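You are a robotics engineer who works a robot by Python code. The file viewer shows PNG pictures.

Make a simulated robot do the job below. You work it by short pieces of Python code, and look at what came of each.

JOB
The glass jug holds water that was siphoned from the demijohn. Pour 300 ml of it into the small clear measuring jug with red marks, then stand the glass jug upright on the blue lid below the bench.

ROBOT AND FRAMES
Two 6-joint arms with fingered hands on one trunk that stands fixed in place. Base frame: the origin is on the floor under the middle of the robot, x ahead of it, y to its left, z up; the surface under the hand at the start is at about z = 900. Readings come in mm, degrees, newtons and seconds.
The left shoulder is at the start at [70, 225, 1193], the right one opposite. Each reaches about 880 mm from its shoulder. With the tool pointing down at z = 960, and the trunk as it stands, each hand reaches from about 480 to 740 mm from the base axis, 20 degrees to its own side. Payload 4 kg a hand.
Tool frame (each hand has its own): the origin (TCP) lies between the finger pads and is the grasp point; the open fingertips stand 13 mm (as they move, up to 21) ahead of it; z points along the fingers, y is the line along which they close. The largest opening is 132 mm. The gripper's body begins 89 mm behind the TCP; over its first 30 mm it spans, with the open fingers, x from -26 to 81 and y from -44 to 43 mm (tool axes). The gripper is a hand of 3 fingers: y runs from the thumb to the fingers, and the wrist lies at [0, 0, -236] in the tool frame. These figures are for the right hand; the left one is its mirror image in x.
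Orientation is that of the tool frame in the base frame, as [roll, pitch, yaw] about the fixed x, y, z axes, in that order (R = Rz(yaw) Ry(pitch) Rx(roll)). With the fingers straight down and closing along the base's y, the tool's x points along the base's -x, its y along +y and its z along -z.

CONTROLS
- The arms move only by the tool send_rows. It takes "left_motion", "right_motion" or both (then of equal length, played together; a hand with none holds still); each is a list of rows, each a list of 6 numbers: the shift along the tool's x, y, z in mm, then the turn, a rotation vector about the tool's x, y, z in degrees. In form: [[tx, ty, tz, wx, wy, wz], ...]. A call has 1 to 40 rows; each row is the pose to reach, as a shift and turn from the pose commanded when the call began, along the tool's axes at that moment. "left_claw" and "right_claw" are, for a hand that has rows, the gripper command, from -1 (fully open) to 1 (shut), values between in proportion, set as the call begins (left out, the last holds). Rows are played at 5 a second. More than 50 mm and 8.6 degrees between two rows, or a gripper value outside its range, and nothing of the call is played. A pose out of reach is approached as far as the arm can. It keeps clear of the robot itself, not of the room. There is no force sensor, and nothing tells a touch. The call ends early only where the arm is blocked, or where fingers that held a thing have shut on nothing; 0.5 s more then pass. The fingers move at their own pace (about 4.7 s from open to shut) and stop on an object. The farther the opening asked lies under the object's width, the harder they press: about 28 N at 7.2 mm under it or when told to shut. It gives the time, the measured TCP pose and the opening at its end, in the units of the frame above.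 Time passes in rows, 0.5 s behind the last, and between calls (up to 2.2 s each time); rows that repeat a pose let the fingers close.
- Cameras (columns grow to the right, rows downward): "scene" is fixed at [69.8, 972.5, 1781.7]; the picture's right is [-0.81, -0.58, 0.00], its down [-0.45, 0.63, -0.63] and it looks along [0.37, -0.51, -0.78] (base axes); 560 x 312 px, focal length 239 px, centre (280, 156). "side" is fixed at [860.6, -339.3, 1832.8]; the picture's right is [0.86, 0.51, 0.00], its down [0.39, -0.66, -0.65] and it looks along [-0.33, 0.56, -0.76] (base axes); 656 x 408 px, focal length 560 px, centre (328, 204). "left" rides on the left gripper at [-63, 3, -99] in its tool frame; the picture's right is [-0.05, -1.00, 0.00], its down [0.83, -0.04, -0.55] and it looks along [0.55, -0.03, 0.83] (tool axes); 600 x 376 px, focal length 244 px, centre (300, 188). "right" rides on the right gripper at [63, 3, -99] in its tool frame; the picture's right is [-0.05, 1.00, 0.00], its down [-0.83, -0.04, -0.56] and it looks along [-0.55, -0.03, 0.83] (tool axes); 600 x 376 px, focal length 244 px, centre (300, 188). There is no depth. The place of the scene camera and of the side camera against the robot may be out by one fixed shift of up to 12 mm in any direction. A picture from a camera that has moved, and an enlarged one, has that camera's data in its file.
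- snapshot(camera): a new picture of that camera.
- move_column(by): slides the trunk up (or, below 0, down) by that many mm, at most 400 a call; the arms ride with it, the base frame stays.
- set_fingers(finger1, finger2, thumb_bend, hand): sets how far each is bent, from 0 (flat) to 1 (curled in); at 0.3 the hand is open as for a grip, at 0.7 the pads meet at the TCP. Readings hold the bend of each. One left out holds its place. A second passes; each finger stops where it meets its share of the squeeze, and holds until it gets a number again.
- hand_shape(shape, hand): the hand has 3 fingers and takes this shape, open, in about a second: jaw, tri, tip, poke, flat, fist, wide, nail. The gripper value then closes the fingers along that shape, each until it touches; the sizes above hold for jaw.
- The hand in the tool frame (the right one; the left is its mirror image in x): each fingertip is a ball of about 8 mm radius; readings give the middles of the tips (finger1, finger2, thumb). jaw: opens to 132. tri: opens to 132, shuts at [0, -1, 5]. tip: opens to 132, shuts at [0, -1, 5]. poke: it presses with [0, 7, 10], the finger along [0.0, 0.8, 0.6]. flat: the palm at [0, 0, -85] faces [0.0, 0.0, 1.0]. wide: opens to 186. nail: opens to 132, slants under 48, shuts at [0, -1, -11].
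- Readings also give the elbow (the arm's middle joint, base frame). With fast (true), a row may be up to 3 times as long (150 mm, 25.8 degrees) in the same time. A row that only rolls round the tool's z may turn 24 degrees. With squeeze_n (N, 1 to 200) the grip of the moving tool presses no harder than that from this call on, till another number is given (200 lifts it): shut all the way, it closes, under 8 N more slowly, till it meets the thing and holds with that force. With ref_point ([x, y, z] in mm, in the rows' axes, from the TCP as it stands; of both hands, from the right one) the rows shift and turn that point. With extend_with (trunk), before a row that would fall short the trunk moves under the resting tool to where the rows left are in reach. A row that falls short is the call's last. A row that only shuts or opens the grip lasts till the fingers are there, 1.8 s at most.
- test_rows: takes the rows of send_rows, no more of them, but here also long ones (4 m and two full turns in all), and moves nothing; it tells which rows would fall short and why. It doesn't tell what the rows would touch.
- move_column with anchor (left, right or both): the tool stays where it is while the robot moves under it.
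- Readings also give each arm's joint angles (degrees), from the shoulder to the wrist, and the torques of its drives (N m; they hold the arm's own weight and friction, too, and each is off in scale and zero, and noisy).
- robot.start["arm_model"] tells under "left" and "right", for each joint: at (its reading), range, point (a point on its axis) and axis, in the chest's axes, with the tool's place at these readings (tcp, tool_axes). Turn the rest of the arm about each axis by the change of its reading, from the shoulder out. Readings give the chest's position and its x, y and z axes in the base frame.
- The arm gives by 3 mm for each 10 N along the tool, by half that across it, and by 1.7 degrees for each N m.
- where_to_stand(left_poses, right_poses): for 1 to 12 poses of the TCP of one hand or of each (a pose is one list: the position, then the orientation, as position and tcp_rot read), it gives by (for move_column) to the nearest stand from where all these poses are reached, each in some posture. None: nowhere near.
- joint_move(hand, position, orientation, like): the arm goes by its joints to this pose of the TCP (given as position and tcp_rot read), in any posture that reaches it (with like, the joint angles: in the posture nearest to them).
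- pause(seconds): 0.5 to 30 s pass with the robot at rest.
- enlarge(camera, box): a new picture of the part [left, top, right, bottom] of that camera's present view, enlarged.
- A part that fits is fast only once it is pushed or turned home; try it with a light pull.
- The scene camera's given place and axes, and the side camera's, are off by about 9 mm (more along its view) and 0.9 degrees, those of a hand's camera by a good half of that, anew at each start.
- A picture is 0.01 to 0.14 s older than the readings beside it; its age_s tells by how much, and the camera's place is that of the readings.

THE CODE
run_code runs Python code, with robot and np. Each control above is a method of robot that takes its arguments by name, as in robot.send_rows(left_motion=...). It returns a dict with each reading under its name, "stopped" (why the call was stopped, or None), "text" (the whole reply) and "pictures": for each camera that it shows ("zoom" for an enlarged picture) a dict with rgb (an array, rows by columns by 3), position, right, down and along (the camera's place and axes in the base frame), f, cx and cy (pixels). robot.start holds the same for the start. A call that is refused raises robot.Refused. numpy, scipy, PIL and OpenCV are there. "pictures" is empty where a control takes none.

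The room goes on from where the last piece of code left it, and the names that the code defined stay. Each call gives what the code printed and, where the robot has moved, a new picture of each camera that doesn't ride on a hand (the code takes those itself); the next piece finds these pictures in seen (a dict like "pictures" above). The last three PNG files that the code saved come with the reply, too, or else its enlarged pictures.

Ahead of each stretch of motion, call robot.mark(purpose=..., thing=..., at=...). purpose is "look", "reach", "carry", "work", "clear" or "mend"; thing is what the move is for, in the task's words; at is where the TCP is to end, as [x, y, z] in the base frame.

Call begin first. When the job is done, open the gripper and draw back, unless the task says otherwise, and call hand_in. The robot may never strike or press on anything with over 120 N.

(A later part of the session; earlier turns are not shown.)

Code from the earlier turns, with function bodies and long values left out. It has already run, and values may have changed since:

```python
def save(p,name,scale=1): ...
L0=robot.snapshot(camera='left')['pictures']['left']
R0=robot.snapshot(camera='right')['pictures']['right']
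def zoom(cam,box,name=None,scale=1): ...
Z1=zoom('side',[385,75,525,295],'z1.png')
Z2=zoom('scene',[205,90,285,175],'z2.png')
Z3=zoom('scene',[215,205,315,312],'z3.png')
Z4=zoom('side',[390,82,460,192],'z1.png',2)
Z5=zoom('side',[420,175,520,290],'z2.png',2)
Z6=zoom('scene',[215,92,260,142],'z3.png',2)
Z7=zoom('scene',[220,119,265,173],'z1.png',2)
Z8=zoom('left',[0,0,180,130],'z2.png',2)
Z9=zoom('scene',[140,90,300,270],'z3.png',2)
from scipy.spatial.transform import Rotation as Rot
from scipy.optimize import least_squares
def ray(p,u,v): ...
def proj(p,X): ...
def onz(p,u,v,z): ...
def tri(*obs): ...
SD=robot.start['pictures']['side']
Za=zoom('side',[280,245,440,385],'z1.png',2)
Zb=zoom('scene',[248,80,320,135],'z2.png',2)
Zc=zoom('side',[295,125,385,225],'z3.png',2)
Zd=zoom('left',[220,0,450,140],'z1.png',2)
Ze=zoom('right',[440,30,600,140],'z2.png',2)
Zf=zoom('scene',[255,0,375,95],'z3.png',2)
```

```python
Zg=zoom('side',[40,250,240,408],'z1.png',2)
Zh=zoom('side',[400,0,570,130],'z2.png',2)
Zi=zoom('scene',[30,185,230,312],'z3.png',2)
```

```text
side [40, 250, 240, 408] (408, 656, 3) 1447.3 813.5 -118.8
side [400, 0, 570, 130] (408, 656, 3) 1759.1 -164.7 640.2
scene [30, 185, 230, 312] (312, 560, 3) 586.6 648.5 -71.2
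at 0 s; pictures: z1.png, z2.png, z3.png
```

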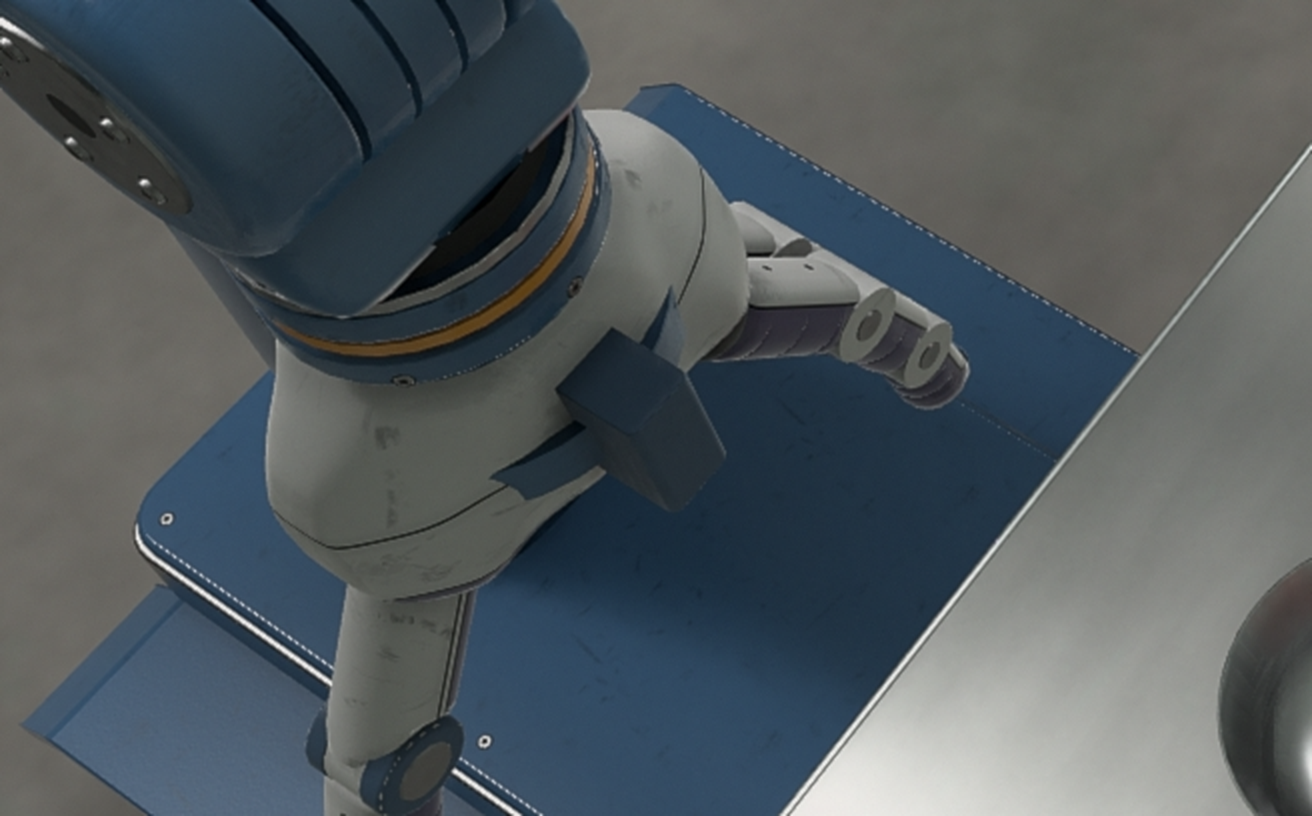

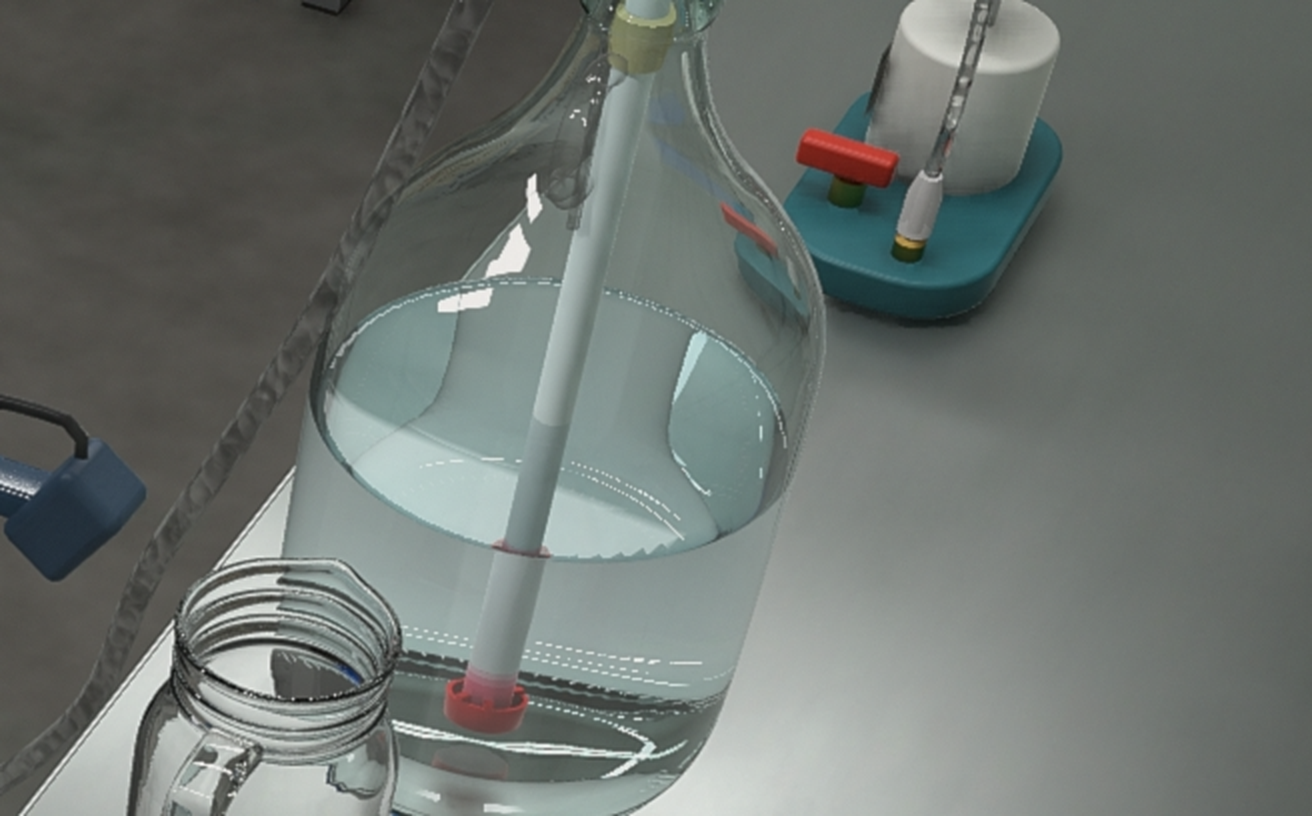

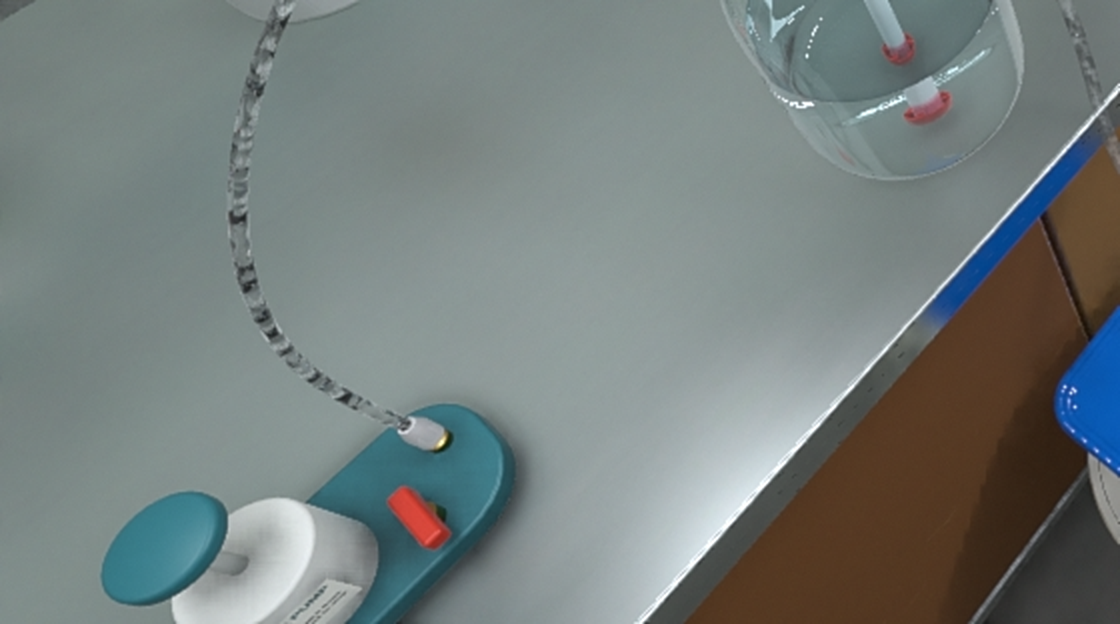

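```python
def T_of(r,h):
    return np.array(r[h+'_position'],float),Rot.from_euler('xyz',r[h+'_tcp_rot'],degrees=True).as_matrix()
def tips(r,h):
    p,R=T_of(r,h); return np.array(r[h+'_fingertips'])@R.T+p
CAL={c:np.zeros(6) for c in ['scene','side','left','right']}
def cor(p,cam,cal=None):
    c=(cal or CAL)[cam]
    B=np.array([p['right'],p['down'],p['along']]).T
    B2=B@Rot.from_rotvec(np.radians(c[3:])).as_matrix()
    q=dict(p);q['position']=np.array(p['position'])+B@c[:3];q['right'],q['down'],q['along']=B2.T
    return q
F={
'A':[('side',Za,502,215),('scene',Zb,612,438),('left',Zd,680,285),('right',Ze,822,319)],
'B':[('side',Za,417,359),('scene',Zb,676,366),('left',Zd,884,278),('right',Ze,549,353)],
'C':[('side',Za,352,329),('scene',Zb,717,384),('left',Zd,871,367),('right',Ze,583,241)],
'D':[('side',Za,437,187),('scene',Zb,655,457),('left',Zd,674,374),('right',Ze,866,204)],
'spot':[('side',Za,696,249),('scene',Zb,476,413),('left',Zd,633,24),('right',Ze,791,574)],
'seam':[('side',Zc,582,593),('scene',Z7,1076,411),('left',Zd,79,637)],
'valve':[('side',Zh,848,150),('scene',Zi,416,517)],
'brass':[('side',Zh,909,240),('scene',Zi,439,438)],
'gsp':[('scene',Z7,440,175),('side',Z4,725,55)],
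'msp':[('scene',Z6,392,283),('side',Z5,762,60)],
'estop':[('scene',Z9,987,332),('left',Zd,779,681)],
'wcap':[('scene',Zf,507,240),('right',R0,616,535)],
'bcap':[('scene',Zf,584,187),('right',R0,391,543)],
'H':[('side',Za,959,449),('scene',Zb,327,301)],
}
tl=tips(robot.start,'left');tr=tips(robot.start,'right')
K=[(tl[0],[('scene',Zf,289,516),('side',Z4,269,193)]),(tl[1],[('scene',Zf,322,529),('side',Z4,176,158)]),(tl[2],[('scene',Zf,446,412),('side',Zc,480,308)]),
(tr[1],[('side',Zg,935,378),('scene',Zf,651,236)]),(tr[0],[('scene',Zf,679,243)]),(tr[2],[('scene',Zf,754,169)])]
def BA(F,K,verbose=True):
    cams=['scene','side','left','right'];names=list(F)
    X0=[tri(*[(p,u/2,v/2) for c,p,u,v in F[n]])[0] for n in names]
    def err(cal,X,c,p,u,v):
        q=cor(p,c,cal);o,d=ray(q,u/2,v/2);e=(X-o)-d*((X-o)@d);return np.array([e@q['right'],e@q['down']])
    def res(x):
        cal={c:x[6*i:6*i+6] for i,c in enumerate(cams)};P=x[24:].reshape(-1,3);r=[]
        for c in cams:
            s=[7,7,10,.55,.55,.55] if c in('scene','side') else [3,3,4,.35,.35,.35]
            r+=list(cal[c]/s)
        for n,X in zip(names,P):
            for ob in F[n]: r+=list(err(cal,X,*ob)/(0.5 if n in 'ABCD' or n in('spot','seam') else 1.2))
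        for X,obs in K:
            for ob in obs: r+=list(err(cal,X,*ob)/2.0)
        r.append((P[names.index('seam')][2]-899)/4)
        return np.array(r)
    s=least_squares(res,np.r_[np.zeros(24),np.ravel(X0)])
    cal={c:s.x[6*i:6*i+6] for i,c in enumerate(cams)}
    if verbose:
        print(s.cost,{c:v.round(2) for c,v in cal.items()})
        for n,X in zip(names,s.x[24:].reshape(-1,3)): print(n,X.round(1),[err(cal,X,*ob).round(1).tolist() for ob in F[n]])
        for X,obs in K: print(X.round(1),[err(cal,X,*ob).round(1).tolist() for ob in obs])
    return cal
CAL.update(BA(F,K))
```

```text
23.937266427555397 {'scene': array([ 1.2 ,  2.56, 29.43,  0.2 ,  1.  , -0.12]), 'side': array([-0.57,  0.13, -2.28, -0.34, -0.22, -0.17]), 'left': array([-3.34,  4.45, -3.38, -0.03, -0.8 , -0.04]), 'right': array([-3.47,  1.75, -2.8 , -0.  , -0.47, -0.44])}
A [572.8 155.8 917.5] [[-0.1, -0.0], [-0.2, -0.0], [0.0, -0.0], [-0.0, -0.1]]
B [577.   96.2 917.3] [[0.0, -0.1], [-0.8, 0.0], [0.4, 0.4], [-0.1, -0.4]]
C [553.7  94.7 917. ] [[0.2, 0.1], [0.3, -0.0], [-0.1, -0.0], [0.1, 0.1]]
D [549.2 154.1 917.3] [[0.2, 0.1], [0.6, -0.1], [-0.3, -0.2], [0.1, 0.2]]
spot [633.5 178.  916.8] [[0.1, -0.2], [0.2, 0.1], [0.1, -0.1], [-0.2, 0.1]]
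seam [451.1 348.9 898.4] [[-0.5, 0.2], [-0.5, -0.1], [-0.2, 0.1]]
valve [ 587.3 1142.6  944.4] [[0.5, -0.3], [0.6, 0.1]]
brass [ 629.2 1113.7  928.1] [[0.1, -0.1], [0.2, 0.0]]
gsp [ 578.  542. 1117.] [[-0.0, -0.0], [-0.0, 0.0]]
msp [ 747.3  424.3 1043. ] [[0.2, 0.1], [0.2, -0.1]]
estop [221.8 -88.7 274.5] [[0.4, -0.2], [-0.3, -0.3]]
wcap [ 720.  -228.  1158.9] [[0.5, 1.2], [-0.0, 1.3]]
bcap [ 721.2 -361.1 1158.3] [[0.0, 0.0], [-0.0, 0.0]]
H [738.2 155.7 917.9] [[-0.2, 0.0], [-0.2, -0.0]]
[ 560.   300.8 1234.1] [[0.6, -0.3], [1.1, 1.6]]
[ 535.   300.9 1234. ] [[1.6, 0.5], [-0.3, 0.8]]
[ 547.7  152.3 1234.9] [[-1.4, 0.9], [1.1, -1.2]]
[ 559.  -150.4 1236.6] [[-1.1, -1.5], [0.2, -1.8]]
[ 534.9 -150.8 1236.3] [[1.4, -0.4]]
[ 547.4 -299.8 1236.9] [[-0.2, -0.9]]
at 0 s; pictures: none, as the robot has not moved
```

```python
def fitcirc(obs,x0,fixz=None,fixxy=None):
    def unpack(x):
        c=x[:2] if fixxy is None else np.array(fixxy); z=x[2] if fixz is None else fixz
        return c,z,x[3]
    def res(x):
        c,z,r=unpack(x);out=[]
        for q,pts in obs:
            for u,v in pts:
                P=onz(q,u/2,v/2,z);out.append(np.linalg.norm(P[:2]-c)-r)
        return out
    s=least_squares(res,x0);c,z,r=unpack(s.x)
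    return np.r_[c,z,r].round(1),np.round(s.fun,1)
z4=cor(Z4,'side');z5=cor(Z5,'side');z6=cor(Z6,'scene');z7=cor(Z7,'scene');z8=cor(Z8,'left');z9=cor(Z9,'scene');zc=cor(Zc,'side');z3=cor(Z3,'scene');zh=cor(Zh,'side')
print('glass rim outer',fitcirc([(z4,[(532,125),(545,165),(600,206),(690,226),(760,212),(801,160),(560,80)]),(z7,[(411,110),(440,58),(540,30),(600,48),(628,95),(600,152)])],[580,500,1117,40]))
print('meas rim outer',fitcirc([(z5,[(434,215),(460,305),(550,388),(700,429),(830,405),(909,285),(465,130)]),(z6,[(362,190),(410,112),(530,75),(640,97),(688,170),(650,238),(580,275)])],[750,350,1043,60]))
print('meas base',fitcirc([(z5,[(393,540),(410,600),(520,692),(600,709),(680,692),(730,655)])],[750,350,900,50],fixz=901))
print('meas floor',fitcirc([(z5,[(462,450),(550,430),(620,441),(700,495),(741,570),(690,670),(610,690),(540,683)])],[750,350,900,50],fixz=904))
print('water',fitcirc([(z4,[(470,520),(490,565),(550,600),(620,611),(690,595),(728,530)]),(z7,[(460,400),(490,445),(560,463),(630,448),(668,405)])],[580,500,980,40]))
print('handle end',tri((z4,530/2,552/2),(z8,720/2,265/2)))
print('handle root',tri((z4,603/2,265/2),(z8,205/2,288/2)))
print('meas handle end',tri((z5,465/2,750/2),(z6,715/2,277/2)))
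# silhouettes: distance of ray from vertical axis
def axd(q,u,v,c):
    o,d=ray(q,u/2,v/2);t=((np.array(c)-o[:2])@d[:2])/(d[:2]@d[:2]);P=o+t*d
    n=np.array([d[1],-d[0]])/np.linalg.norm(d[:2]);return round(float((P[:2]-c)@n),1),round(float(P[2]))
c=np.array([578.5,501.5])
for q,pts in [(z4,[(484,270),(470,400),(455,540),(440,670),(797,300),(770,420),(740,540),(700,715)]),(z7,[(413,230),(440,370),(470,500),(672,230),(683,370),(690,490)]),(z8,[(330,523),(500,472),(700,422),(830,382),(500,8),(700,40)])]:
    print([axd(q,u,v,c) for u,v in pts])
```

```text
glass rim outer (array([ 579.2,  502.2, 1117.3,   35.8]), array([ 0.2, -0.3, -1. ,  0. ,  0.9, -0.2, -0.3, -0.4,  0. , -0.1,  0.5,
        0.1,  0.6]))
meas rim outer (array([ 749.4,  351.7, 1043.2,   60.6]), array([-0.6, -0.4, -0.2, -0.4,  0.9,  0.2,  0.3, -0.9, -0.1,  0.1,  0.6,
       -0.1,  0. ,  0.8]))
meas base (array([749.8, 353.3, 901. ,  51.3]), array([ 0.1, -0.1, -0.2,  0.4, -0. , -0.1]))
meas floor (array([750.5, 350.6, 904. ,  45.6]), array([ 1. , -0.5, -0.3, -0.8,  1. ,  0.7, -0.8, -0.3]))
water (array([577.7, 502.5, 974.8,  38.6]), array([-0.9,  0.2, -0.5, -0.2,  0.9, -0.9,  0.8,  0. , -1.1,  1.1,  0.7]))
handle end (array([ 579.1,  440.2, 1013.7]), [1.9, 1.9])
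handle root (array([ 579.2,  465.8, 1098.9]), [0.9, 0.9])
meas handle end (array([750.8, 257.5, 928.6]), [2.1, 2.1])
[(-42.6, 1065), (-41.8, 1016), (-40.7, 959), (-40.0, 903), (42.9, 1070), (42.3, 1025), (41.0, 977), (39.9, 902)]
[(-43.3, 1068), (-44.4, 995), (-43.7, 918), (44.4, 1050), (42.9, 974), (40.4, 902)]
[(-42.5, 1070), (-41.6, 1027), (-42.2, 960), (-41.0, 898), (41.1, 966), (38.8, 897)]
at 0 s; pictures: none, as the robot has not moved
```

```python
Zj=zoom('scene',[228,228,296,300],'z1.png',2)
Zk=zoom('left',[0,100,220,180],'z2.png',2)
Zl=zoom('right',[530,120,600,220],'z3.png',2)
```

```text
scene [228, 228, 296, 300] (312, 560, 3) 1034.7 358.0 -312.0
left [0, 100, 220, 180] (376, 600, 3) 666.1 818.2 318.9
right [530, 120, 600, 220] (376, 600, 3) 918.3 -528.0 255.7
at 0 s; pictures: z1.png, z2.png, z3.png
```

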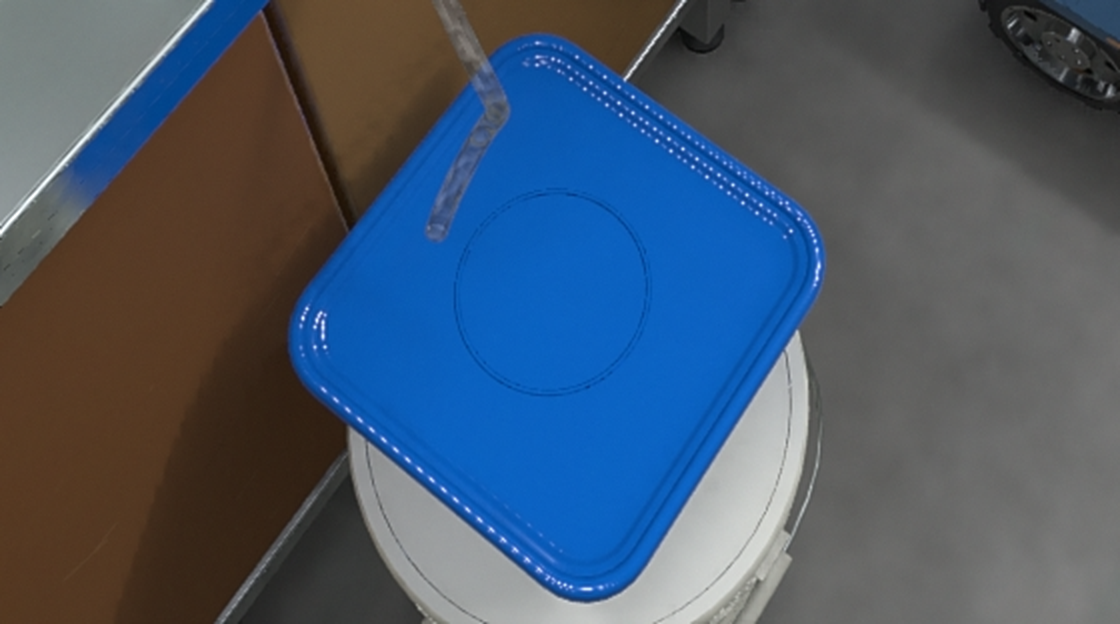

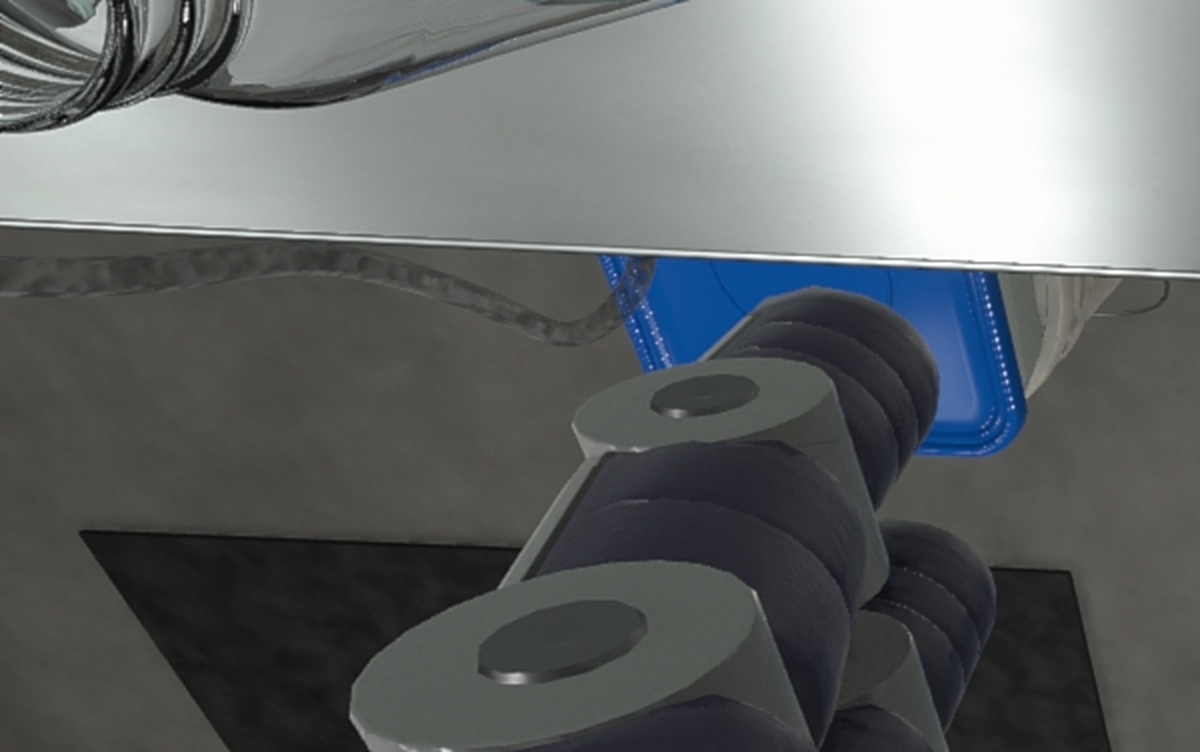

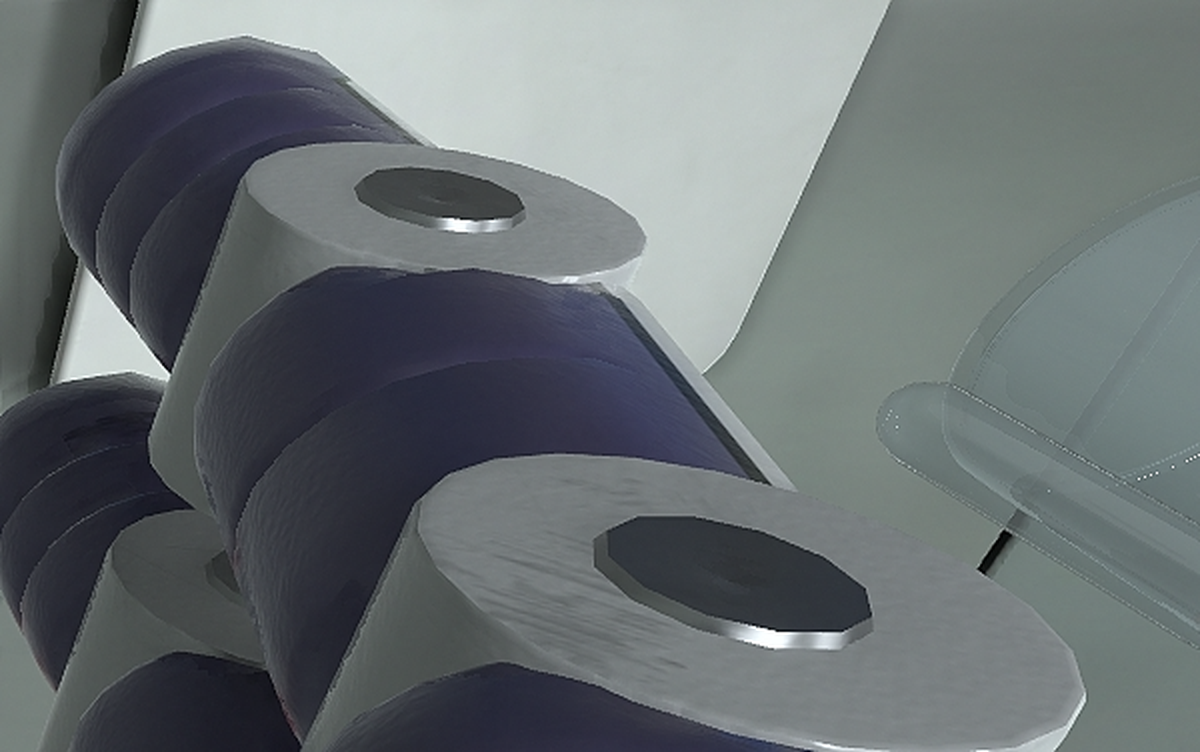

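```python
zj=cor(Zj,'scene');zk=cor(Zk,'left')
print('ring',fitcirc([(zj,[(454,292),(480,222),(555,188),(625,215),(652,285),(620,365),(550,396),(480,366)]),(zc,[(806,291),(750,299),(700,325),(672,360),(666,395),(685,442)]),(zk,[(712,263),(722,290),(745,314),(889,268),(892,300)])],[340,620,520,55]))
print('corner near-right',tri((zj,815/2,262/2),(zc,435/2,462/2),(zk,1005/2,443/2)))
print('corner near-left',tri((zj,590/2,592/2),(zc,700/2,122/2)))
for uv in [(535,38),(293,340),(590,597),(821,262)]: print(onz(zj,uv[0]/2,uv[1]/2,560).round())
# hose
def dens(pts,n=25):
    pts=np.array(pts,float);return np.vstack([np.linspace(a,b,n) for a,b in zip(pts[:-1],pts[1:])])
hs=[(z9,p) for p in dens([(375,70),(420,52),(470,68),(515,120),(555,205),(590,295),(625,390),(655,465),(680,520)])]+[(zj,p) for p in dens([(497,108),(470,155),(448,195),(436,235)])]
for q,pts in [(zh,[(470,5),(420,120),(360,240),(290,360),(210,480),(140,590),(100,690)]),(z4,[(410,250),(330,310),(260,350),(245,400),(252,460)]),(zk,[(0,275),(150,272),(310,256),(450,290),(560,335),(610,315),(640,265)])]:
    for u,v in pts:
        best=min([tri((q,u/2,v/2),(s,p[0]/2,p[1]/2)) for s,p in hs],key=lambda t:t[1][0]);print((u,v),best)
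```

```text
ring (array([327.4, 728. , 562.9,  54.2]), array([ 0.1,  1. , -0.5,  0.3, -0.4, -0.3,  0. ,  0.2, -0.7, -0.5,  0.1,
        0.8,  0.7,  0.4, -1.7,  1.3,  0.4, -0.9, -0.5]))
corner near-right (array([217.3, 631.2, 557.4]), [1.8, 4.0, 5.1])
corner near-left (array([221.1, 831.5, 567.4]), [1.7, 1.7])
[424. 623. 560.]
[426. 830. 560.]
[222. 833. 560.]
[216. 631. 560.]
(470, 5) (array([ 553.9,  648.3, 1251. ]), [0.1, 0.1])
(420, 120) (array([ 544.3,  648.3, 1207.8]), [0.5, 0.5])
(360, 240) (array([ 531. ,  649.4, 1158.4]), [0.5, 0.5])
(290, 360) (array([ 510.8,  656.7, 1099.1]), [0.4, 0.4])
(210, 480) (array([ 484.6,  666.8, 1031.2]), [0.2, 0.2])
(140, 590) (array([457.9, 678.8, 960.7]), [0.0, 0.0])
(100, 690) (array([444.5, 682.6, 901.6]), [0.3, 0.3])
(410, 250) (array([432.9, 686.5, 874.5]), [0.4, 0.4])
(330, 310) (array([398.1, 701.6, 819.1]), [0.3, 0.3])
(260, 350) (array([365.3, 714.5, 774.1]), [0.1, 0.1])
(245, 400) (array([362.1, 713.3, 748.1]), [0.8, 0.8])
(252, 460) (array([369. , 707.8, 724.6]), [0.4, 0.4])
(0, 275) (array([468.6, 673.7, 992.6]), [0.6, 0.6])
(150, 272) (array([454.1, 680.5, 949.7]), [0.1, 0.1])
(310, 256) (array([442.2, 682.9, 896.7]), [0.4, 0.4])
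(450, 290) (array([407.6, 697.7, 833.9]), [0.5, 0.5])
(560, 335) (array([358.5, 723.9, 759.7]), [0.1, 0.1])
(610, 315) (array([363.4, 711.6, 742.2]), [1.2, 1.2])
(640, 265) (array([373.2, 717.2, 703.4]), [0.0, 0.0])
at 0 s; pictures: none, as the robot has not moved
```

```python
print('hose end ray',[onz(zj,436/2,235/2,z).round() for z in (570,600,630,660)])
print('demi water',fitcirc([(zh,[(318,400),(350,470),(430,528),(560,560),(700,545),(775,500)]),(z9,[(380,335),(400,385),(450,402),(520,375),(555,325)])],[600,700,1040,95]))
cD=np.array([590,715])
l0=cor(L0,'left');pL,RL=T_of(robot.start,'left')
for u,v,x in [(258,287,-24),(205,377,-25),(945,360,-13),(980,455,-15)]:
    o,d=ray(l0,u/2,v/2);o=RL.T@(o-pL);d=RL.T@d;print((o+d*(x-o[0])/d[0]).round(1))
AM=robot.start['arm_model']['left']
PT=np.array(AM['point']);AX=np.array(AM['axis']);AT=np.array(AM['at']);RG=np.array(AM['range'])
CH=np.array(robot.start['chest position']);CA=np.array(robot.start['chest axes']).T
print('model tcp',CH+CA@np.array(AM['tcp']),pL)
zf=cor(Zf,'scene')
for u,v in [(355,40),(1003,204)]:
    o,d=ray(zf,u/2,v/2);print([(o+d*(y-o[1])/d[1]).round() for y in (255,265,275,285)])
def fk(q,dz=0):
    R=np.eye(3);t=np.zeros(3);pts=[]
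    for i in range(7):
        pts.append(R@PT[i]+t)
        if i==2: continue
        Ri=Rot.from_rotvec(AX[i]/np.linalg.norm(AX[i])*np.radians(q[i]-AT[i])).as_matrix()
        t=t+R@(PT[i]-Ri@PT[i]);R=R@Ri
    o=CH+[0,0,dz]
    return o+CA@(R@np.array(AM['tcp'])+t),CA@R@np.array(AM['tool_axes']).T,[o+CA@p for p in pts]
def ik(p,R,q0,dz=0):
    idx=[0,1,3,4,5,6]
    def res(x):
        q=np.zeros(7);q[idx]=x;a,b,_=fk(q,dz)
        return np.r_[a-p,300*Rot.from_matrix(b@R.T).as_rotvec()]
    s=least_squares(res,np.array(q0,float)[idx]);q=np.zeros(7);q[idx]=s.x
    return q,np.linalg.norm(s.fun)
Rz=lambda a:Rot.from_euler('z',a,degrees=True).as_matrix()
Ry=lambda a:Rot.from_euler('y',a,degrees=True).as_matrix()
Rx=lambda a:Rot.from_euler('x',a,degrees=True).as_matrix()
def Rt(yaw,tilt=0,down=0): return Rz(yaw)@Ry(90+down)@Rz(-tilt)
print(Rt(0,80).round(2))
q=AT.copy()
for nm,p,R,dz in [('mid',[500,380,1120],Rt(0,0,45),0),('pre',[480,502,985],Rt(0),0),('grasp',[585,502,985],Rt(0),0),('lift',[585,480,1050],Rt(0),0),('carry',[590,300,1080],Rt(-15),0),('p0',[670,210,1080],Rt(-30,0),0),('p60',[675,220,1070],Rt(-30,60),0),('p90',[675,220,1100],Rt(-30,90),0),('back',[520,350,1060],Rt(0),0),('back2',[380,520,1040],Rt(30),0),('ov',[290,650,1000],Rt(45),0),('ov',[290,650,800],Rt(45),0),('lid',[305,722,648],Rt(45),0),('lid',[305,722,648],Rt(45),-150)]:
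    q,e=ik(np.array(p),R,q,dz);print(nm,q.round(),round(e,1),'elbow',fk(q,dz)[2][3].round())
```

```text
hose end ray [array([396., 745., 570.]), array([388., 750., 600.]), array([380., 756., 630.]), array([372., 761., 660.])]
demi water (array([ 581.6,  752.8, 1043.1,   86.7]), array([-0.5, -0.7, -0.1, -0.7,  0. ,  1.6, -0.9, -1. ,  1.3, -0.3,  1.3]))
[-24.   60.5 -25.7]
[-25.   49.9 -54.2]
[-13.  -67.1 -21. ]
[-15.  -53.9 -51. ]
model tcp [ 524.28549  224.3     1250.34227] [ 547.5  227.  1239.3]
[array([ 553.,  255., 1473.]), array([ 546.,  265., 1477.]), array([ 540.,  275., 1481.]), array([ 533.,  285., 1485.])]
[array([ 233.,  255., 1479.]), array([ 230.,  265., 1483.]), array([ 228.,  275., 1487.]), array([ 226.,  285., 1491.])]
[[ 0.    0.    1.  ]
 [-0.98  0.17  0.  ]
 [-0.17 -0.98  0.  ]]
mid [ 200.   90.    0.  129. -106.  -73.  132.] 15.6 elbow [  99.  547. 1203.]
pre [ 127.   90.    0.  106. -259.  -62.  250.] 62.1 elbow [  89.  547. 1169.]
grasp [ 138.   84.    0.  103. -250.  -45.  251.] 0.0 elbow [ 116.  545. 1199.]
lift [ 152.   90.    0.  109. -239.  -36.  234.] 26.2 elbow [  97.  547. 1179.]
carry [ 144.   61.    0.  127. -230.  -53.  242.] 0.0 elbow [ 187.  505. 1305.]
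p0 [ 130.   24.    0.  108. -233.  -66.  275.] 0.0 elbow [ 314.  358. 1359.]
p60 [ 128.   26.    0.  106. -235.  -66.  336.] 0.0 elbow [ 318.  363. 1349.]
p90 [ 133.   27.    0.  108. -235.  -63.  367.] 0.0 elbow [ 301.  369. 1369.]
back [ 147.   90.    0.  138. -221.  -58.  206.] 19.4 elbow [  96.  547. 1177.]
back2 [ 125.   90.    0.  138. -226. -102.  213.] 83.6 elbow [  88.  547. 1168.]
ov [ 107.   90.    0.  114. -224. -109.  241.] 108.5 elbow [  79.  547. 1164.]
ov [  69.   54.    0.   96. -187. -110.  284.] 0.0 elbow [ 238.  485. 1098.]
lid [  18.   32.    0.   19. -149.  -72.  294.] 0.0 elbow [128. 393. 923.]
lid [  68.   58.    0.   83. -190.  -98.  287.] 0.0 elbow [220. 497. 951.]
at 0 s; pictures: none, as the robot has not moved
```

```python
CA=RL@np.array(AM['tool_axes']); CH=np.array([547.4,225,1240.4])-CA@np.array(AM['tcp']); print(CA.round(3),CH)
def wrap(q): return (q+180)%360-180
def allik(p,R,dz=0):
    out=[]
    for s in ([130,40,0,100,-60,50,80],[130,40,0,100,120,-50,-100],[60,40,0,90,-10,80,100],[60,40,0,90,170,-80,-80],[100,120,0,90,-60,50,80],[100,120,0,90,120,-50,-100]):
        q,e=ik(np.array(p,float),R,s,dz);q=wrap(q)
        if e<0.5 and not any(np.abs(wrap(q-o)).max()<1 for o in out): out.append(q)
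    return out
def ok(q): return bool(np.all(q>=RG[:,0]-1e-6) and np.all(q<=RG[:,1]+1e-6))
def show(nm,p,R,dz): print(nm,dz,np.round(p),[(q.round().astype(int).tolist(),'ok' if ok(q) else 'X') for q in allik(p,R,dz) if q[1]<91])
LIP=np.array([-132,40,-6.])
for dz in (0,100):
    show('pre',[500,502,985],Rt(0),dz);show('grasp',[585,502,985],Rt(0),dz);show('lift',[585,470,1030],Rt(0),dz)
    for yaw in (-30,-15,0,15,30):
        for t in (0,75,92):
            R=Rt(yaw,t);lip=np.array([750,352,1070])-20*Rz(yaw)[:,1]
            p=lip-R@LIP if t else lip-Rt(yaw,75)@LIP
            show(f'pour {yaw} {t}',p,R,dz)
for dz in (100,0,-100,-200):
    for yaw in (30,45,60):
        show(f'lid {yaw}',[305,722,648],Rt(yaw),dz)
        show(f' lidback {yaw}',np.array([305,722,660])-110*Rz(yaw)[:,0],Rt(yaw),dz)
```

```text
[[ 0.999  0.     0.039]
 [-0.     1.    -0.   ]
 [-0.039  0.     0.999]] [4.54886307e+01 5.68434189e-14 1.19241200e+03]
pre 0 [500 502 985] []
grasp 0 [585 502 985] []
lift 0 [ 585  470 1030] []
pour -30 0 0 [ 676.  212. 1074.] [([132, 27, 0, 111, -54, 67, 92], 'ok'), ([132, 27, 0, 111, 126, -67, -88], 'ok'), ([27, 21, 0, -90, 74, -39, 45], 'X')]
pour -30 75 0 [ 676.  212. 1074.] [([132, 27, 0, 111, -54, 67, 167], 'ok'), ([132, 27, 0, 111, 126, -67, -13], 'ok')]
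pour -30 92 0 [ 680.  219. 1115.] [([139, 29, 0, 112, -56, 61, -173], 'X'), ([139, 29, 0, 112, 124, -61, 7], 'ok')]
pour -15 0 0 [ 715.  198. 1074.] [([130, 8, 0, 111, -23, 72, 92], 'ok'), ([130, 8, 0, 111, 157, -72, -88], 'ok'), ([30, 7, 0, -89, 36, -32, 64], 'X'), ([30, 7, 0, -89, -144, 32, -116], 'X')]
pour -15 75 0 [ 715.  198. 1074.] [([130, 8, 0, 111, -23, 72, 167], 'ok'), ([130, 8, 0, 111, 157, -72, -13], 'ok')]
pour -15 92 0 [ 717.  205. 1115.] [([136, 10, 0, 112, -24, 67, -176], 'X'), ([136, 10, 0, 112, 156, -67, 4], 'ok')]
pour 0 0 0 [ 756.  194. 1074.] [([127, -6, 0, 103, 6, 67, 92], 'ok'), ([127, -6, 0, 103, -174, -67, -88], 'X'), ([-156, -174, 0, 103, 176, -37, 88], 'X'), ([35, -5, 0, -82, -7, -26, 92], 'X'), ([35, -5, 0, -82, 173, 26, -88], 'X')]
pour 0 75 0 [ 756.  194. 1074.] [([127, -6, 0, 103, 6, 67, 167], 'ok'), ([127, -6, 0, 103, -174, -67, -13], 'X'), ([35, -5, 0, -82, -7, -26, 167], 'X')]
pour 0 92 0 [ 756.  201. 1115.] [([133, -5, 0, 106, 4, 63, -176], 'X'), ([133, -5, 0, 106, -176, -63, 4], 'X'), ([39, -4, 0, -84, -5, -32, -177], 'X')]
pour 15 0 0 [ 797.  201. 1074.] [([122, -14, 0, 89, 31, 59, 81], 'ok'), ([122, -14, 0, 89, -149, -59, -99], 'ok'), ([43, -12, 0, -68, -55, -28, 133], 'X'), ([43, -12, 0, -68, 125, 28, -47], 'X')]
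pour 15 75 0 [ 797.  201. 1074.] [([122, -14, 0, 89, 31, 59, 156], 'ok'), ([122, -14, 0, 89, -149, -59, -24], 'ok'), ([43, -12, 0, -68, -55, -28, -152], 'X')]
pour 15 92 0 [ 795.  208. 1115.] [([128, -13, 0, 92, 31, 56, 172], 'X'), ([128, -13, 0, 92, -149, -56, -8], 'ok'), ([46, -11, 0, -71, -47, -32, -144], 'X')]
pour 30 0 0 [ 834.  218. 1074.] [([114, -15, 0, 68, 56, 57, 59], 'ok'), ([114, -15, 0, 68, -124, -57, -121], 'ok'), ([-136, -165, 0, 68, 105, -41, 146], 'X'), ([55, -14, 0, -47, -85, -41, 163], 'X'), ([55, -14, 0, -47, 95, 41, -17], 'X')]
pour 30 75 0 [ 834.  218. 1074.] [([114, -15, 0, 68, 56, 57, 134], 'ok'), ([114, -15, 0, 68, -124, -57, -46], 'ok'), ([55, -14, 0, -47, -85, -41, -122], 'X')]
pour 30 92 0 [ 830.  225. 1115.] [([120, -15, 0, 72, 57, 55, 151], 'ok'), ([120, -15, 0, 73, -123, -55, -29], 'ok'), ([57, -14, 0, -51, -78, -42, -115], 'X'), ([57, -14, 0, -51, 102, 42, 65], 'X')]
pre 100 [500 502 985] [([111, 78, 0, 102, -74, 74, 77], 'ok'), ([111, 78, 0, 102, 106, -73, -103], 'ok')]
grasp 100 [585 502 985] [([102, 55, 0, 92, -54, 81, 88], 'ok'), ([102, 55, 0, 92, 126, -81, -92], 'ok')]
lift 100 [ 585  470 1030] [([116, 63, 0, 104, -59, 72, 77], 'ok'), ([116, 63, 0, 104, 121, -72, -103], 'ok')]
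pour -30 0 100 [ 676.  212. 1074.] [([114, 22, 0, 102, -51, 78, 92], 'ok'), ([114, 22, 0, 102, 129, -78, -88], 'ok')]
pour -30 75 100 [ 676.  212. 1074.] [([114, 22, 0, 102, -51, 78, 167], 'ok'), ([114, 22, 0, 102, 129, -78, -13], 'ok')]
pour -30 92 100 [ 680.  219. 1115.] [([121, 25, 0, 105, -53, 73, -176], 'X'), ([121, 25, 0, 105, 127, -73, 4], 'ok')]
pour -15 0 100 [ 715.  198. 1074.] [([113, 7, 0, 102, -22, 80, 91], 'ok'), ([113, 7, 0, 102, 158, -80, -89], 'ok'), ([22, 6, 0, -80, 61, -20, 36], 'X'), ([22, 6, 0, -80, -119, 20, -144], 'X')]
pour -15 75 100 [ 715.  198. 1074.] [([113, 7, 0, 102, -22, 80, 166], 'ok'), ([113, 7, 0, 102, 158, -80, -14], 'ok')]
pour -15 92 100 [ 717.  205. 1115.] [([119, 9, 0, 105, -23, 77, -177], 'X'), ([119, 9, 0, 105, 157, -77, 3], 'ok')]
pour 0 0 100 [ 756.  194. 1074.] [([111, -5, 0, 94, 5, 74, 90], 'ok'), ([111, -5, 0, 94, -175, -74, -90], 'X'), ([28, -5, 0, -73, -12, -10, 98], 'X'), ([28, -5, 0, -73, 168, 10, -82], 'X')]
pour 0 75 100 [ 756.  194. 1074.] [([111, -5, 0, 94, 5, 74, 165], 'ok'), ([111, -5, 0, 94, -175, -74, -15], 'X'), ([-163, -175, 0, 94, -4, 20, -16], 'X')]
pour 0 92 100 [ 756.  201. 1115.] [([117, -4, 0, 99, 4, 72, -177], 'X'), ([117, -4, 0, 99, -176, -72, 3], 'X'), ([-160, -176, 0, 99, -3, 27, 1], 'X'), ([-160, -176, 0, 99, 177, -27, -179], 'X')]
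pour 15 0 100 [ 797.  201. 1074.] [([107, -12, 0, 80, 29, 66, 81], 'ok'), ([107, -12, 0, 80, -151, -66, -99], 'ok'), ([37, -11, 0, -58, -86, -21, 167], 'X')]
pour 15 75 100 [ 797.  201. 1074.] [([107, -12, 0, 80, 29, 66, 156], 'ok'), ([107, -12, 0, 80, -151, -66, -24], 'ok'), ([-154, -168, 0, 80, -61, 23, 32], 'X')]
pour 15 92 100 [ 795.  208. 1115.] [([113, -12, 0, 85, 29, 64, 173], 'X'), ([113, -12, 0, 85, -151, -64, -7], 'ok'), ([-152, -168, 0, 85, -49, 27, 37], 'X'), ([-152, -168, 0, 85, 131, -27, -143], 'X')]
pour 30 0 100 [ 834.  218. 1074.] [([98, -14, 0, 56, 52, 61, 61], 'ok'), ([98, -14, 0, 56, -128, -61, -119], 'ok')]
pour 30 75 100 [ 834.  218. 1074.] [([98, -14, 0, 56, 52, 61, 136], 'ok'), ([98, -14, 0, 56, -128, -61, -44], 'ok'), ([-140, -166, 0, 56, -93, 38, 65], 'X'), ([-140, -166, 0, 56, 87, -38, -115], 'X')]
pour 30 92 100 [ 830.  225. 1115.] [([105, -14, 0, 64, 52, 60, 154], 'ok'), ([105, -14, 0, 64, -128, -60, -26], 'ok'), ([-140, -166, 0, 64, -83, 38, 70], 'X'), ([-140, -166, 0, 64, 97, -38, -110], 'X')]
lid 30 100 [305 722 648] []
 lidback 30 100 [210. 667. 660.] []
lid 45 100 [305 722 648] []
 lidback 45 100 [227. 644. 660.] []
lid 60 100 [305 722 648] []
 lidback 60 100 [250. 627. 660.] []
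lid 30 0 [305 722 648] []
 lidback 30 0 [210. 667. 660.] [([12, 33, 0, 34, 20, 99, 127], 'ok'), ([12, 33, 0, 35, -160, -99, -53], 'ok')]
lid 45 0 [305 722 648] [([20, 32, 0, 25, 29, 76, 117], 'ok'), ([20, 32, 0, 25, -151, -76, -63], 'ok')]
 lidback 45 0 [227. 644. 660.] [([30, 29, 0, 58, 27, 101, 124], 'ok'), ([30, 29, 0, 58, -153, -101, -56], 'ok')]
lid 60 0 [305 722 648] [([32, 30, 0, 38, 40, 75, 111], 'ok'), ([32, 30, 0, 38, -140, -75, -69], 'ok')]
 lidback 60 0 [250. 627. 660.] [([41, 24, 0, 66, -139, -95, -60], 'ok'), ([41, 24, 0, 66, 41, 95, 120], 'ok')]
lid 30 -100 [305 722 648] [([43, 48, 0, 60, -6, 101, 123], 'ok'), ([43, 48, 0, 60, 174, -101, -57], 'X')]
 lidback 30 -100 [210. 667. 660.] [([38, 48, 0, 74, -3, 118, 125], 'X'), ([38, 48, 0, 74, 177, -118, -55], 'X')]
lid 45 -100 [305 722 648] [([53, 47, 0, 71, 5, 97, 117], 'ok'), ([53, 47, 0, 71, -175, -97, -63], 'X')]
 lidback 45 -100 [227. 644. 660.] [([50, 44, 0, 88, 9, 116, 121], 'X'), ([50, 44, 0, 88, -171, -116, -59], 'X')]
lid 60 -100 [305 722 648] [([60, 43, 0, 76, -160, -92, -67], 'ok'), ([60, 43, 0, 76, 20, 92, 113], 'ok')]
 lidback 60 -100 [250. 627. 660.] [([60, 37, 0, 95, -153, -110, -60], 'ok'), ([60, 37, 0, 95, 27, 110, 120], 'ok')]
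lid 30 -200 [305 722 648] [([90, 88, 0, 85, -58, 89, 95], 'ok'), ([90, 88, 0, 85, 122, -88, -86], 'ok')]
 lidback 30 -200 [210. 667. 660.] []
lid 45 -200 [305 722 648] []
 lidback 45 -200 [227. 644. 660.] []
lid 60 -200 [305 722 648] [([94, 75, 0, 99, -15, 97, 85], 'ok'), ([94, 75, 0, 99, 165, -97, -95], 'X')]
 lidback 60 -200 [250. 627. 660.] [([86, 71, 0, 116, 167, -118, -92], 'X'), ([86, 71, 0, 116, -13, 118, 89], 'X')]
at 0 s; pictures: none, as the robot has not moved
```

```python
from scipy.spatial.transform import Slerp
from scipy.interpolate import CubicSpline
GJ=np.array([578.7,502.0]);MJ=np.array([749.6,352.0])
def bez(P,s):
    P=[np.array(p,float) for p in P]
    while len(P)>1: P=[a*(1-s)+b*s for a,b in zip(P[:-1],P[1:])]
    return P[0]
def ease(n):
    t=np.arange(1,n+1)/n; return 0.5-0.5*np.cos(np.pi*t)
ppre=np.r_[GJ-85*Rz(8)[:2,0],987];Rpre=Rt(8)
qpre=ik(ppre,Rpre,[110,60,0,100,-55,80,85],100)[0];print(qpre.round(),ppre)
P0=np.array([547.4,225,1340.4]);R00=Rt(0,0,90)
sl=Slerp([0,1],Rot.from_matrix([R00,Rpre]))
idx=[0,1,3,4,5,6];S=np.linspace(0,1,21)
def qpath(x,s):
    C=[AT]+[np.insert(r,2,0) for r in x.reshape(-1,6)]+[qpre];return bez(C,s)
def res(x):
    out=[]
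    for s in S[1:-1]:
        p,R,_=fk(qpath(x,s),100)
        out+=list((p-bez([P0,[520,270,1230],[455,450,1010],ppre],s))/8)+list(np.degrees(Rot.from_matrix(R@sl(s).as_matrix().T).as_rotvec())/6)
    C=np.array([AT[idx]]+list(x.reshape(-1,6))+[qpre[idx]]);out+=list((np.diff(C,2,axis=0)/[30,30,30,8,30,8]).ravel())
    return out
x0=np.linspace(AT[idx],qpre[idx],6)[1:-1].ravel()
xs=least_squares(res,x0).x
prev=None;APP=[]
for s in ease(24):
    q=qpath(xs,s);p,R,pts=fk(q,100);APP.append((p,R))
    st=(round(np.linalg.norm(p-prev[0])),round(np.degrees(Rot.from_matrix(R@prev[1].T).magnitude()),1)) if prev else 0;prev=(p,R)
    print(q.round(),p.round(),R[:,2].round(2),R[:,1].round(2),st)
def eul(R): return Rot.from_matrix(R).as_euler('xyz',degrees=True).tolist()
def rows_of(poses,base):
    p0,R0_=base
    return [np.r_[R0_.T@(p-p0),np.degrees(Rot.from_matrix(R0_.T@R).as_rotvec())].round(3).tolist() for p,R in poses]
print(robot.where_to_stand(left_poses=[list(ppre)+eul(Rt(8,0,.1)),[585,502,985]+eul(Rt(0,0,.1)),[830,225,1115]+eul(Rt(30,92))])['text'])
```

```text
[107.  71.   0. 109. -60.  84.  70.] [494.52721416 490.17028642 987.        ]
[162.  -0.   0.  79.  -0. -82.  90.] [ 548.  226. 1339.] [ 0.01  0.01 -1.  ] [-0.01  1.    0.01] 0
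[164.  -0.   0.  82.  -1. -77.  92.] [ 548.  230. 1334.] [ 0.06  0.03 -1.  ] [-0.03  1.    0.03] (6, np.float64(3.2))
[167.  -0.   0.  88.  -3. -70.  94.] [ 548.  237. 1326.] [ 0.13  0.06 -0.99] [-0.05  1.    0.05] (11, np.float64(4.7))
[170.   0.   0.  95.  -6. -62.  97.] [ 547.  248. 1315.] [ 0.21  0.1  -0.97] [-0.09  0.99  0.08] (16, np.float64(5.4))
[173.   2.   0. 102. -10. -53. 100.] [ 544.  261. 1301.] [ 0.29  0.12 -0.95] [-0.11  0.99  0.09] (20, np.float64(5.0))
[175.   5.   0. 109. -16. -45. 104.] [ 539.  274. 1283.] [ 0.36  0.12 -0.93] [-0.12  0.99  0.09] (22, np.float64(3.9))
[177.   9.   0. 115. -23. -38. 107.] [ 532.  283. 1262.] [ 0.4   0.1  -0.91] [-0.1   0.99  0.07] (24, np.float64(2.8))
[177.  15.   0. 119. -30. -35. 110.] [ 523.  290. 1238.] [ 0.41  0.06 -0.91] [-0.06  1.    0.04] (26, np.float64(2.9))
[177.  23.   0. 122. -39. -34. 113.] [ 513.  297. 1214.] [ 0.4   0.01 -0.92] [-0.01  1.    0.  ] (27, np.float64(3.5))
[176.  32.   0. 123. -48. -37. 115.] [ 504.  310. 1191.] [ 0.37 -0.04 -0.93] [ 0.03  1.   -0.02] (28, np.float64(3.5))
[175.  42.   0. 122. -57. -42. 115.] [ 499.  330. 1168.] [ 0.34 -0.06 -0.94] [ 0.07  1.   -0.04] (31, np.float64(2.8))
[174.  52.   0. 120. -64. -48. 114.] [ 498.  357. 1144.] [ 0.31 -0.08 -0.95] [ 0.08  1.   -0.05] (36, np.float64(1.9))
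[173.  62.   0. 117. -71. -52. 112.] [ 499.  384. 1115.] [ 0.29 -0.09 -0.95] [ 0.08  0.99 -0.07] (40, np.float64(1.4))
[171.  70.   0. 113. -76. -54. 109.] [ 503.  408. 1082.] [ 0.29 -0.12 -0.95] [ 0.08  0.99 -0.1 ] (41, np.float64(2.0))
[167.  77.   0. 109. -78. -52. 105.] [ 511.  423. 1046.] [ 0.32 -0.17 -0.93] [ 0.08  0.98 -0.15] (40, np.float64(3.6))
[163.  82.   0. 106. -79. -44. 100.] [ 524.  431. 1010.] [ 0.39 -0.23 -0.89] [ 0.09  0.97 -0.21] (39, np.float64(5.9))
[157.  84.   0. 104. -78. -31.  94.] [540. 437. 980.] [ 0.52 -0.26 -0.82] [ 0.1   0.96 -0.24] (34, np.float64(8.4))
[149.  85.   0. 103. -76. -13.  89.] [556. 445. 962.] [ 0.67 -0.25 -0.7 ] [ 0.11  0.96 -0.24] (26, np.float64(10.8))
[139.  83.   0. 103. -72.   9.  84.] [564. 457. 955.] [ 0.81 -0.19 -0.55] [ 0.1   0.97 -0.2 ] (16, np.float64(12.3))
[130.  81.   0. 104. -69.  31.  79.] [560. 470. 959.] [ 0.91 -0.11 -0.39] [ 0.05  0.99 -0.14] (14, np.float64(12.5))
[121.  77.   0. 106. -65.  52.  76.] [543. 480. 968.] [ 0.97 -0.01 -0.23] [-0.01  1.   -0.09] (21, np.float64(11.3))
[114.  74.   0. 108. -62.  69.  73.] [521. 487. 977.] [ 0.99  0.07 -0.11] [-0.07  1.   -0.04] (25, np.float64(8.9))
[109.  72.   0. 109. -60.  80.  71.] [502. 489. 984.] [ 0.99  0.12 -0.03] [-0.12  0.99 -0.01] (20, np.float64(5.6))
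[107.  71.   0. 109. -60.  84.  70.] [495. 490. 987.] [0.99 0.14 0.  ] [-0.14  0.99 -0.  ] (8, np.float64(1.9))
by: 100.0
at 0 s; pictures: scene, side
```

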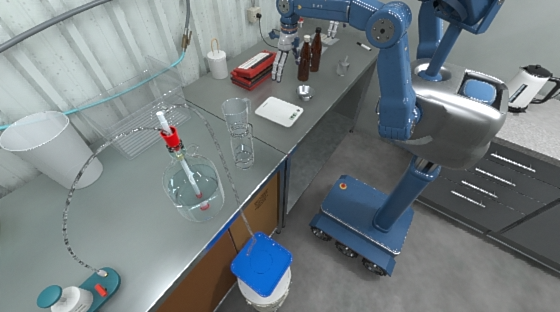

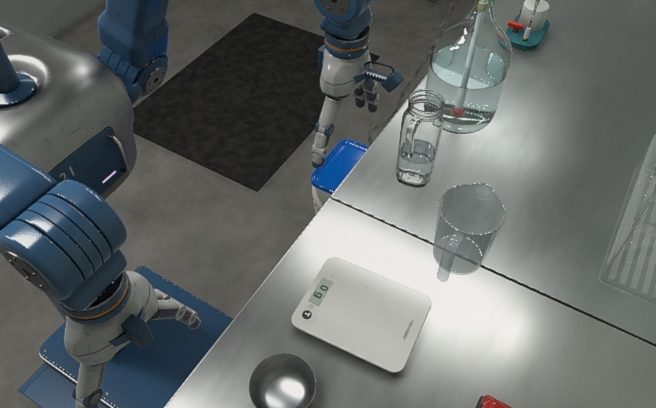

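```python
def sm(x): x=np.clip(x,0,1);return x*x*(3-2*x)
def resample(f,vmax=32,wmax=6,N=400,ramp=4,nmin=3):
    S=np.linspace(0,1,N+1);P=[f(s) for s in S]
    d=[np.hypot(np.linalg.norm(b[0]-a[0])/vmax,np.degrees(Rot.from_matrix(a[1].T@b[1]).magnitude())/wmax) for a,b in zip(P[:-1],P[1:])]
    c=np.r_[0,np.cumsum(d)];n=nmin
    while True:
        i=np.arange(n)+.5;v=np.minimum(1,np.minimum(i,n-i)/ramp)
        if v.sum()>=c[-1]:break
        n+=1
    return [f(s) for s in np.interp(np.cumsum(v)/v.sum()*c[-1],c,S)]
def check(poses,q,dz,every=1):
    for i,(p,R) in enumerate(poses):
        q,e=ik(p,R,q,dz)
        if i%every==0 or i==len(poses)-1 or e>.5 or not ok(q): print(i,p.round(),R[:,2].round(2),q.round(),round(e,1),'' if ok(q) else 'LIMIT')
    return q
def f_app(s):
    xz=bez([[547.4,1340.4],[640,1200],[570,1040],[440,992],[ppre[0],ppre[2]]],s)
    u=np.clip((s-.36)/.64,0,1)
    y=bez([[225],[225],[ppre[1]-8],[ppre[1]]],u)[0]
    down=bez([[90],[62],[12],[0],[0]],s)[0]
    yaw=bez([[0],[0],[24],[8]],u)[0]
    return np.array([xz[0],y,xz[1]]),Rt(yaw,0,down)
APP=resample(f_app,38,7)
check(APP,AT,100)
```

```text
0 [ 549.  225. 1338.] [ 0.01  0.   -1.  ] [162.   0.   0.  78.  -0. -82.  90.] 0.0 
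1 [ 555.  225. 1329.] [ 0.04  0.   -1.  ] [162.   0.   0.  80.  -0. -78.  90.] 0.0 
2 [ 562.  225. 1315.] [ 0.09  0.   -1.  ] [163.   0.   0.  84.  -0. -72.  90.] 0.0 
3 [ 571.  225. 1295.] [ 0.17  0.   -0.99] [164.   0.   0.  89.  -0. -63.  90.] 0.0 
4 [ 579.  225. 1272.] [ 0.26  0.   -0.97] [165.   0.   0.  96.  -0. -53.  90.] 0.0 
5 [ 583.  225. 1250.] [ 0.35  0.   -0.94] [166.   0.   0. 103.  -0. -41.  90.] 0.0 
6 [ 586.  225. 1228.] [ 0.44  0.   -0.9 ] [166.   0.   0. 110.  -0. -30.  90.] 0.0 
7 [ 586.  225. 1206.] [ 0.52  0.   -0.85] [166.   0.   0. 116.  -0. -17.  90.] 0.0 
8 [ 585.  225. 1184.] [ 0.6  0.  -0.8] [165.   0.   0. 123.  -0.  -4.  90.] 0.0 
9 [ 581.  225. 1163.] [ 0.68  0.   -0.74] [163.   0.   0. 129.   0.  10.  90.] 0.0 
10 [ 575.  225. 1143.] [ 0.74  0.   -0.67] [159.   0.   0. 134.   0.  24.  90.] 0.0 
11 [ 568.  229. 1123.] [ 0.8   0.   -0.59] [153.   1.   0. 138.   1.  39.  88.] 0.0 
12 [ 560.  239. 1104.] [ 0.86  0.02 -0.52] [146.   6.   0. 140.   1.  54.  85.] 0.0 
13 [ 550.  254. 1086.] [ 0.9   0.04 -0.44] [139.  12.   0. 142.  -1.  68.  80.] 0.0 
14 [ 541.  273. 1070.] [ 0.93  0.07 -0.37] [132.  20.   0. 142.  -6.  79.  75.] 0.0 
15 [ 530.  295. 1056.] [ 0.95  0.1  -0.31] [125.  29.   0. 140. -12.  87.  70.] 0.0 
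16 [ 520.  319. 1042.] [ 0.96  0.13 -0.24] [120.  37.   0. 138. -20.  92.  65.] 0.0 
17 [ 511.  346. 1030.] [ 0.97  0.16 -0.19] [115.  44.   0. 135. -27.  95.  63.] 0.0 
18 [ 501.  374. 1019.] [ 0.97  0.19 -0.14] [111.  51.   0. 132. -34.  97.  61.] 0.0 
19 [ 492.  405. 1009.] [ 0.97  0.22 -0.09] [108.  57.   0. 127. -40.  96.  61.] 0.0 
20 [ 485.  437. 1000.] [ 0.97  0.23 -0.05] [107.  62.   0. 122. -45.  95.  63.] 0.0 
21 [483. 467. 993.] [ 0.97  0.23 -0.02] [106.  67.   0. 117. -51.  91.  65.] 0.0 
22 [487. 485. 989.] [ 0.98  0.19 -0.  ] [106.  70.   0. 113. -56.  87.  68.] 0.0 
23 [492. 490. 987.] [ 0.99  0.15 -0.  ] [107.  71.   0. 110. -59.  84.  70.] 0.0 
24 [495. 490. 987.] [0.99 0.14 0.  ] [107.  71.   0. 109. -60.  84.  70.] 0.0
at 0 s; pictures: none, as the robot has not moved
```

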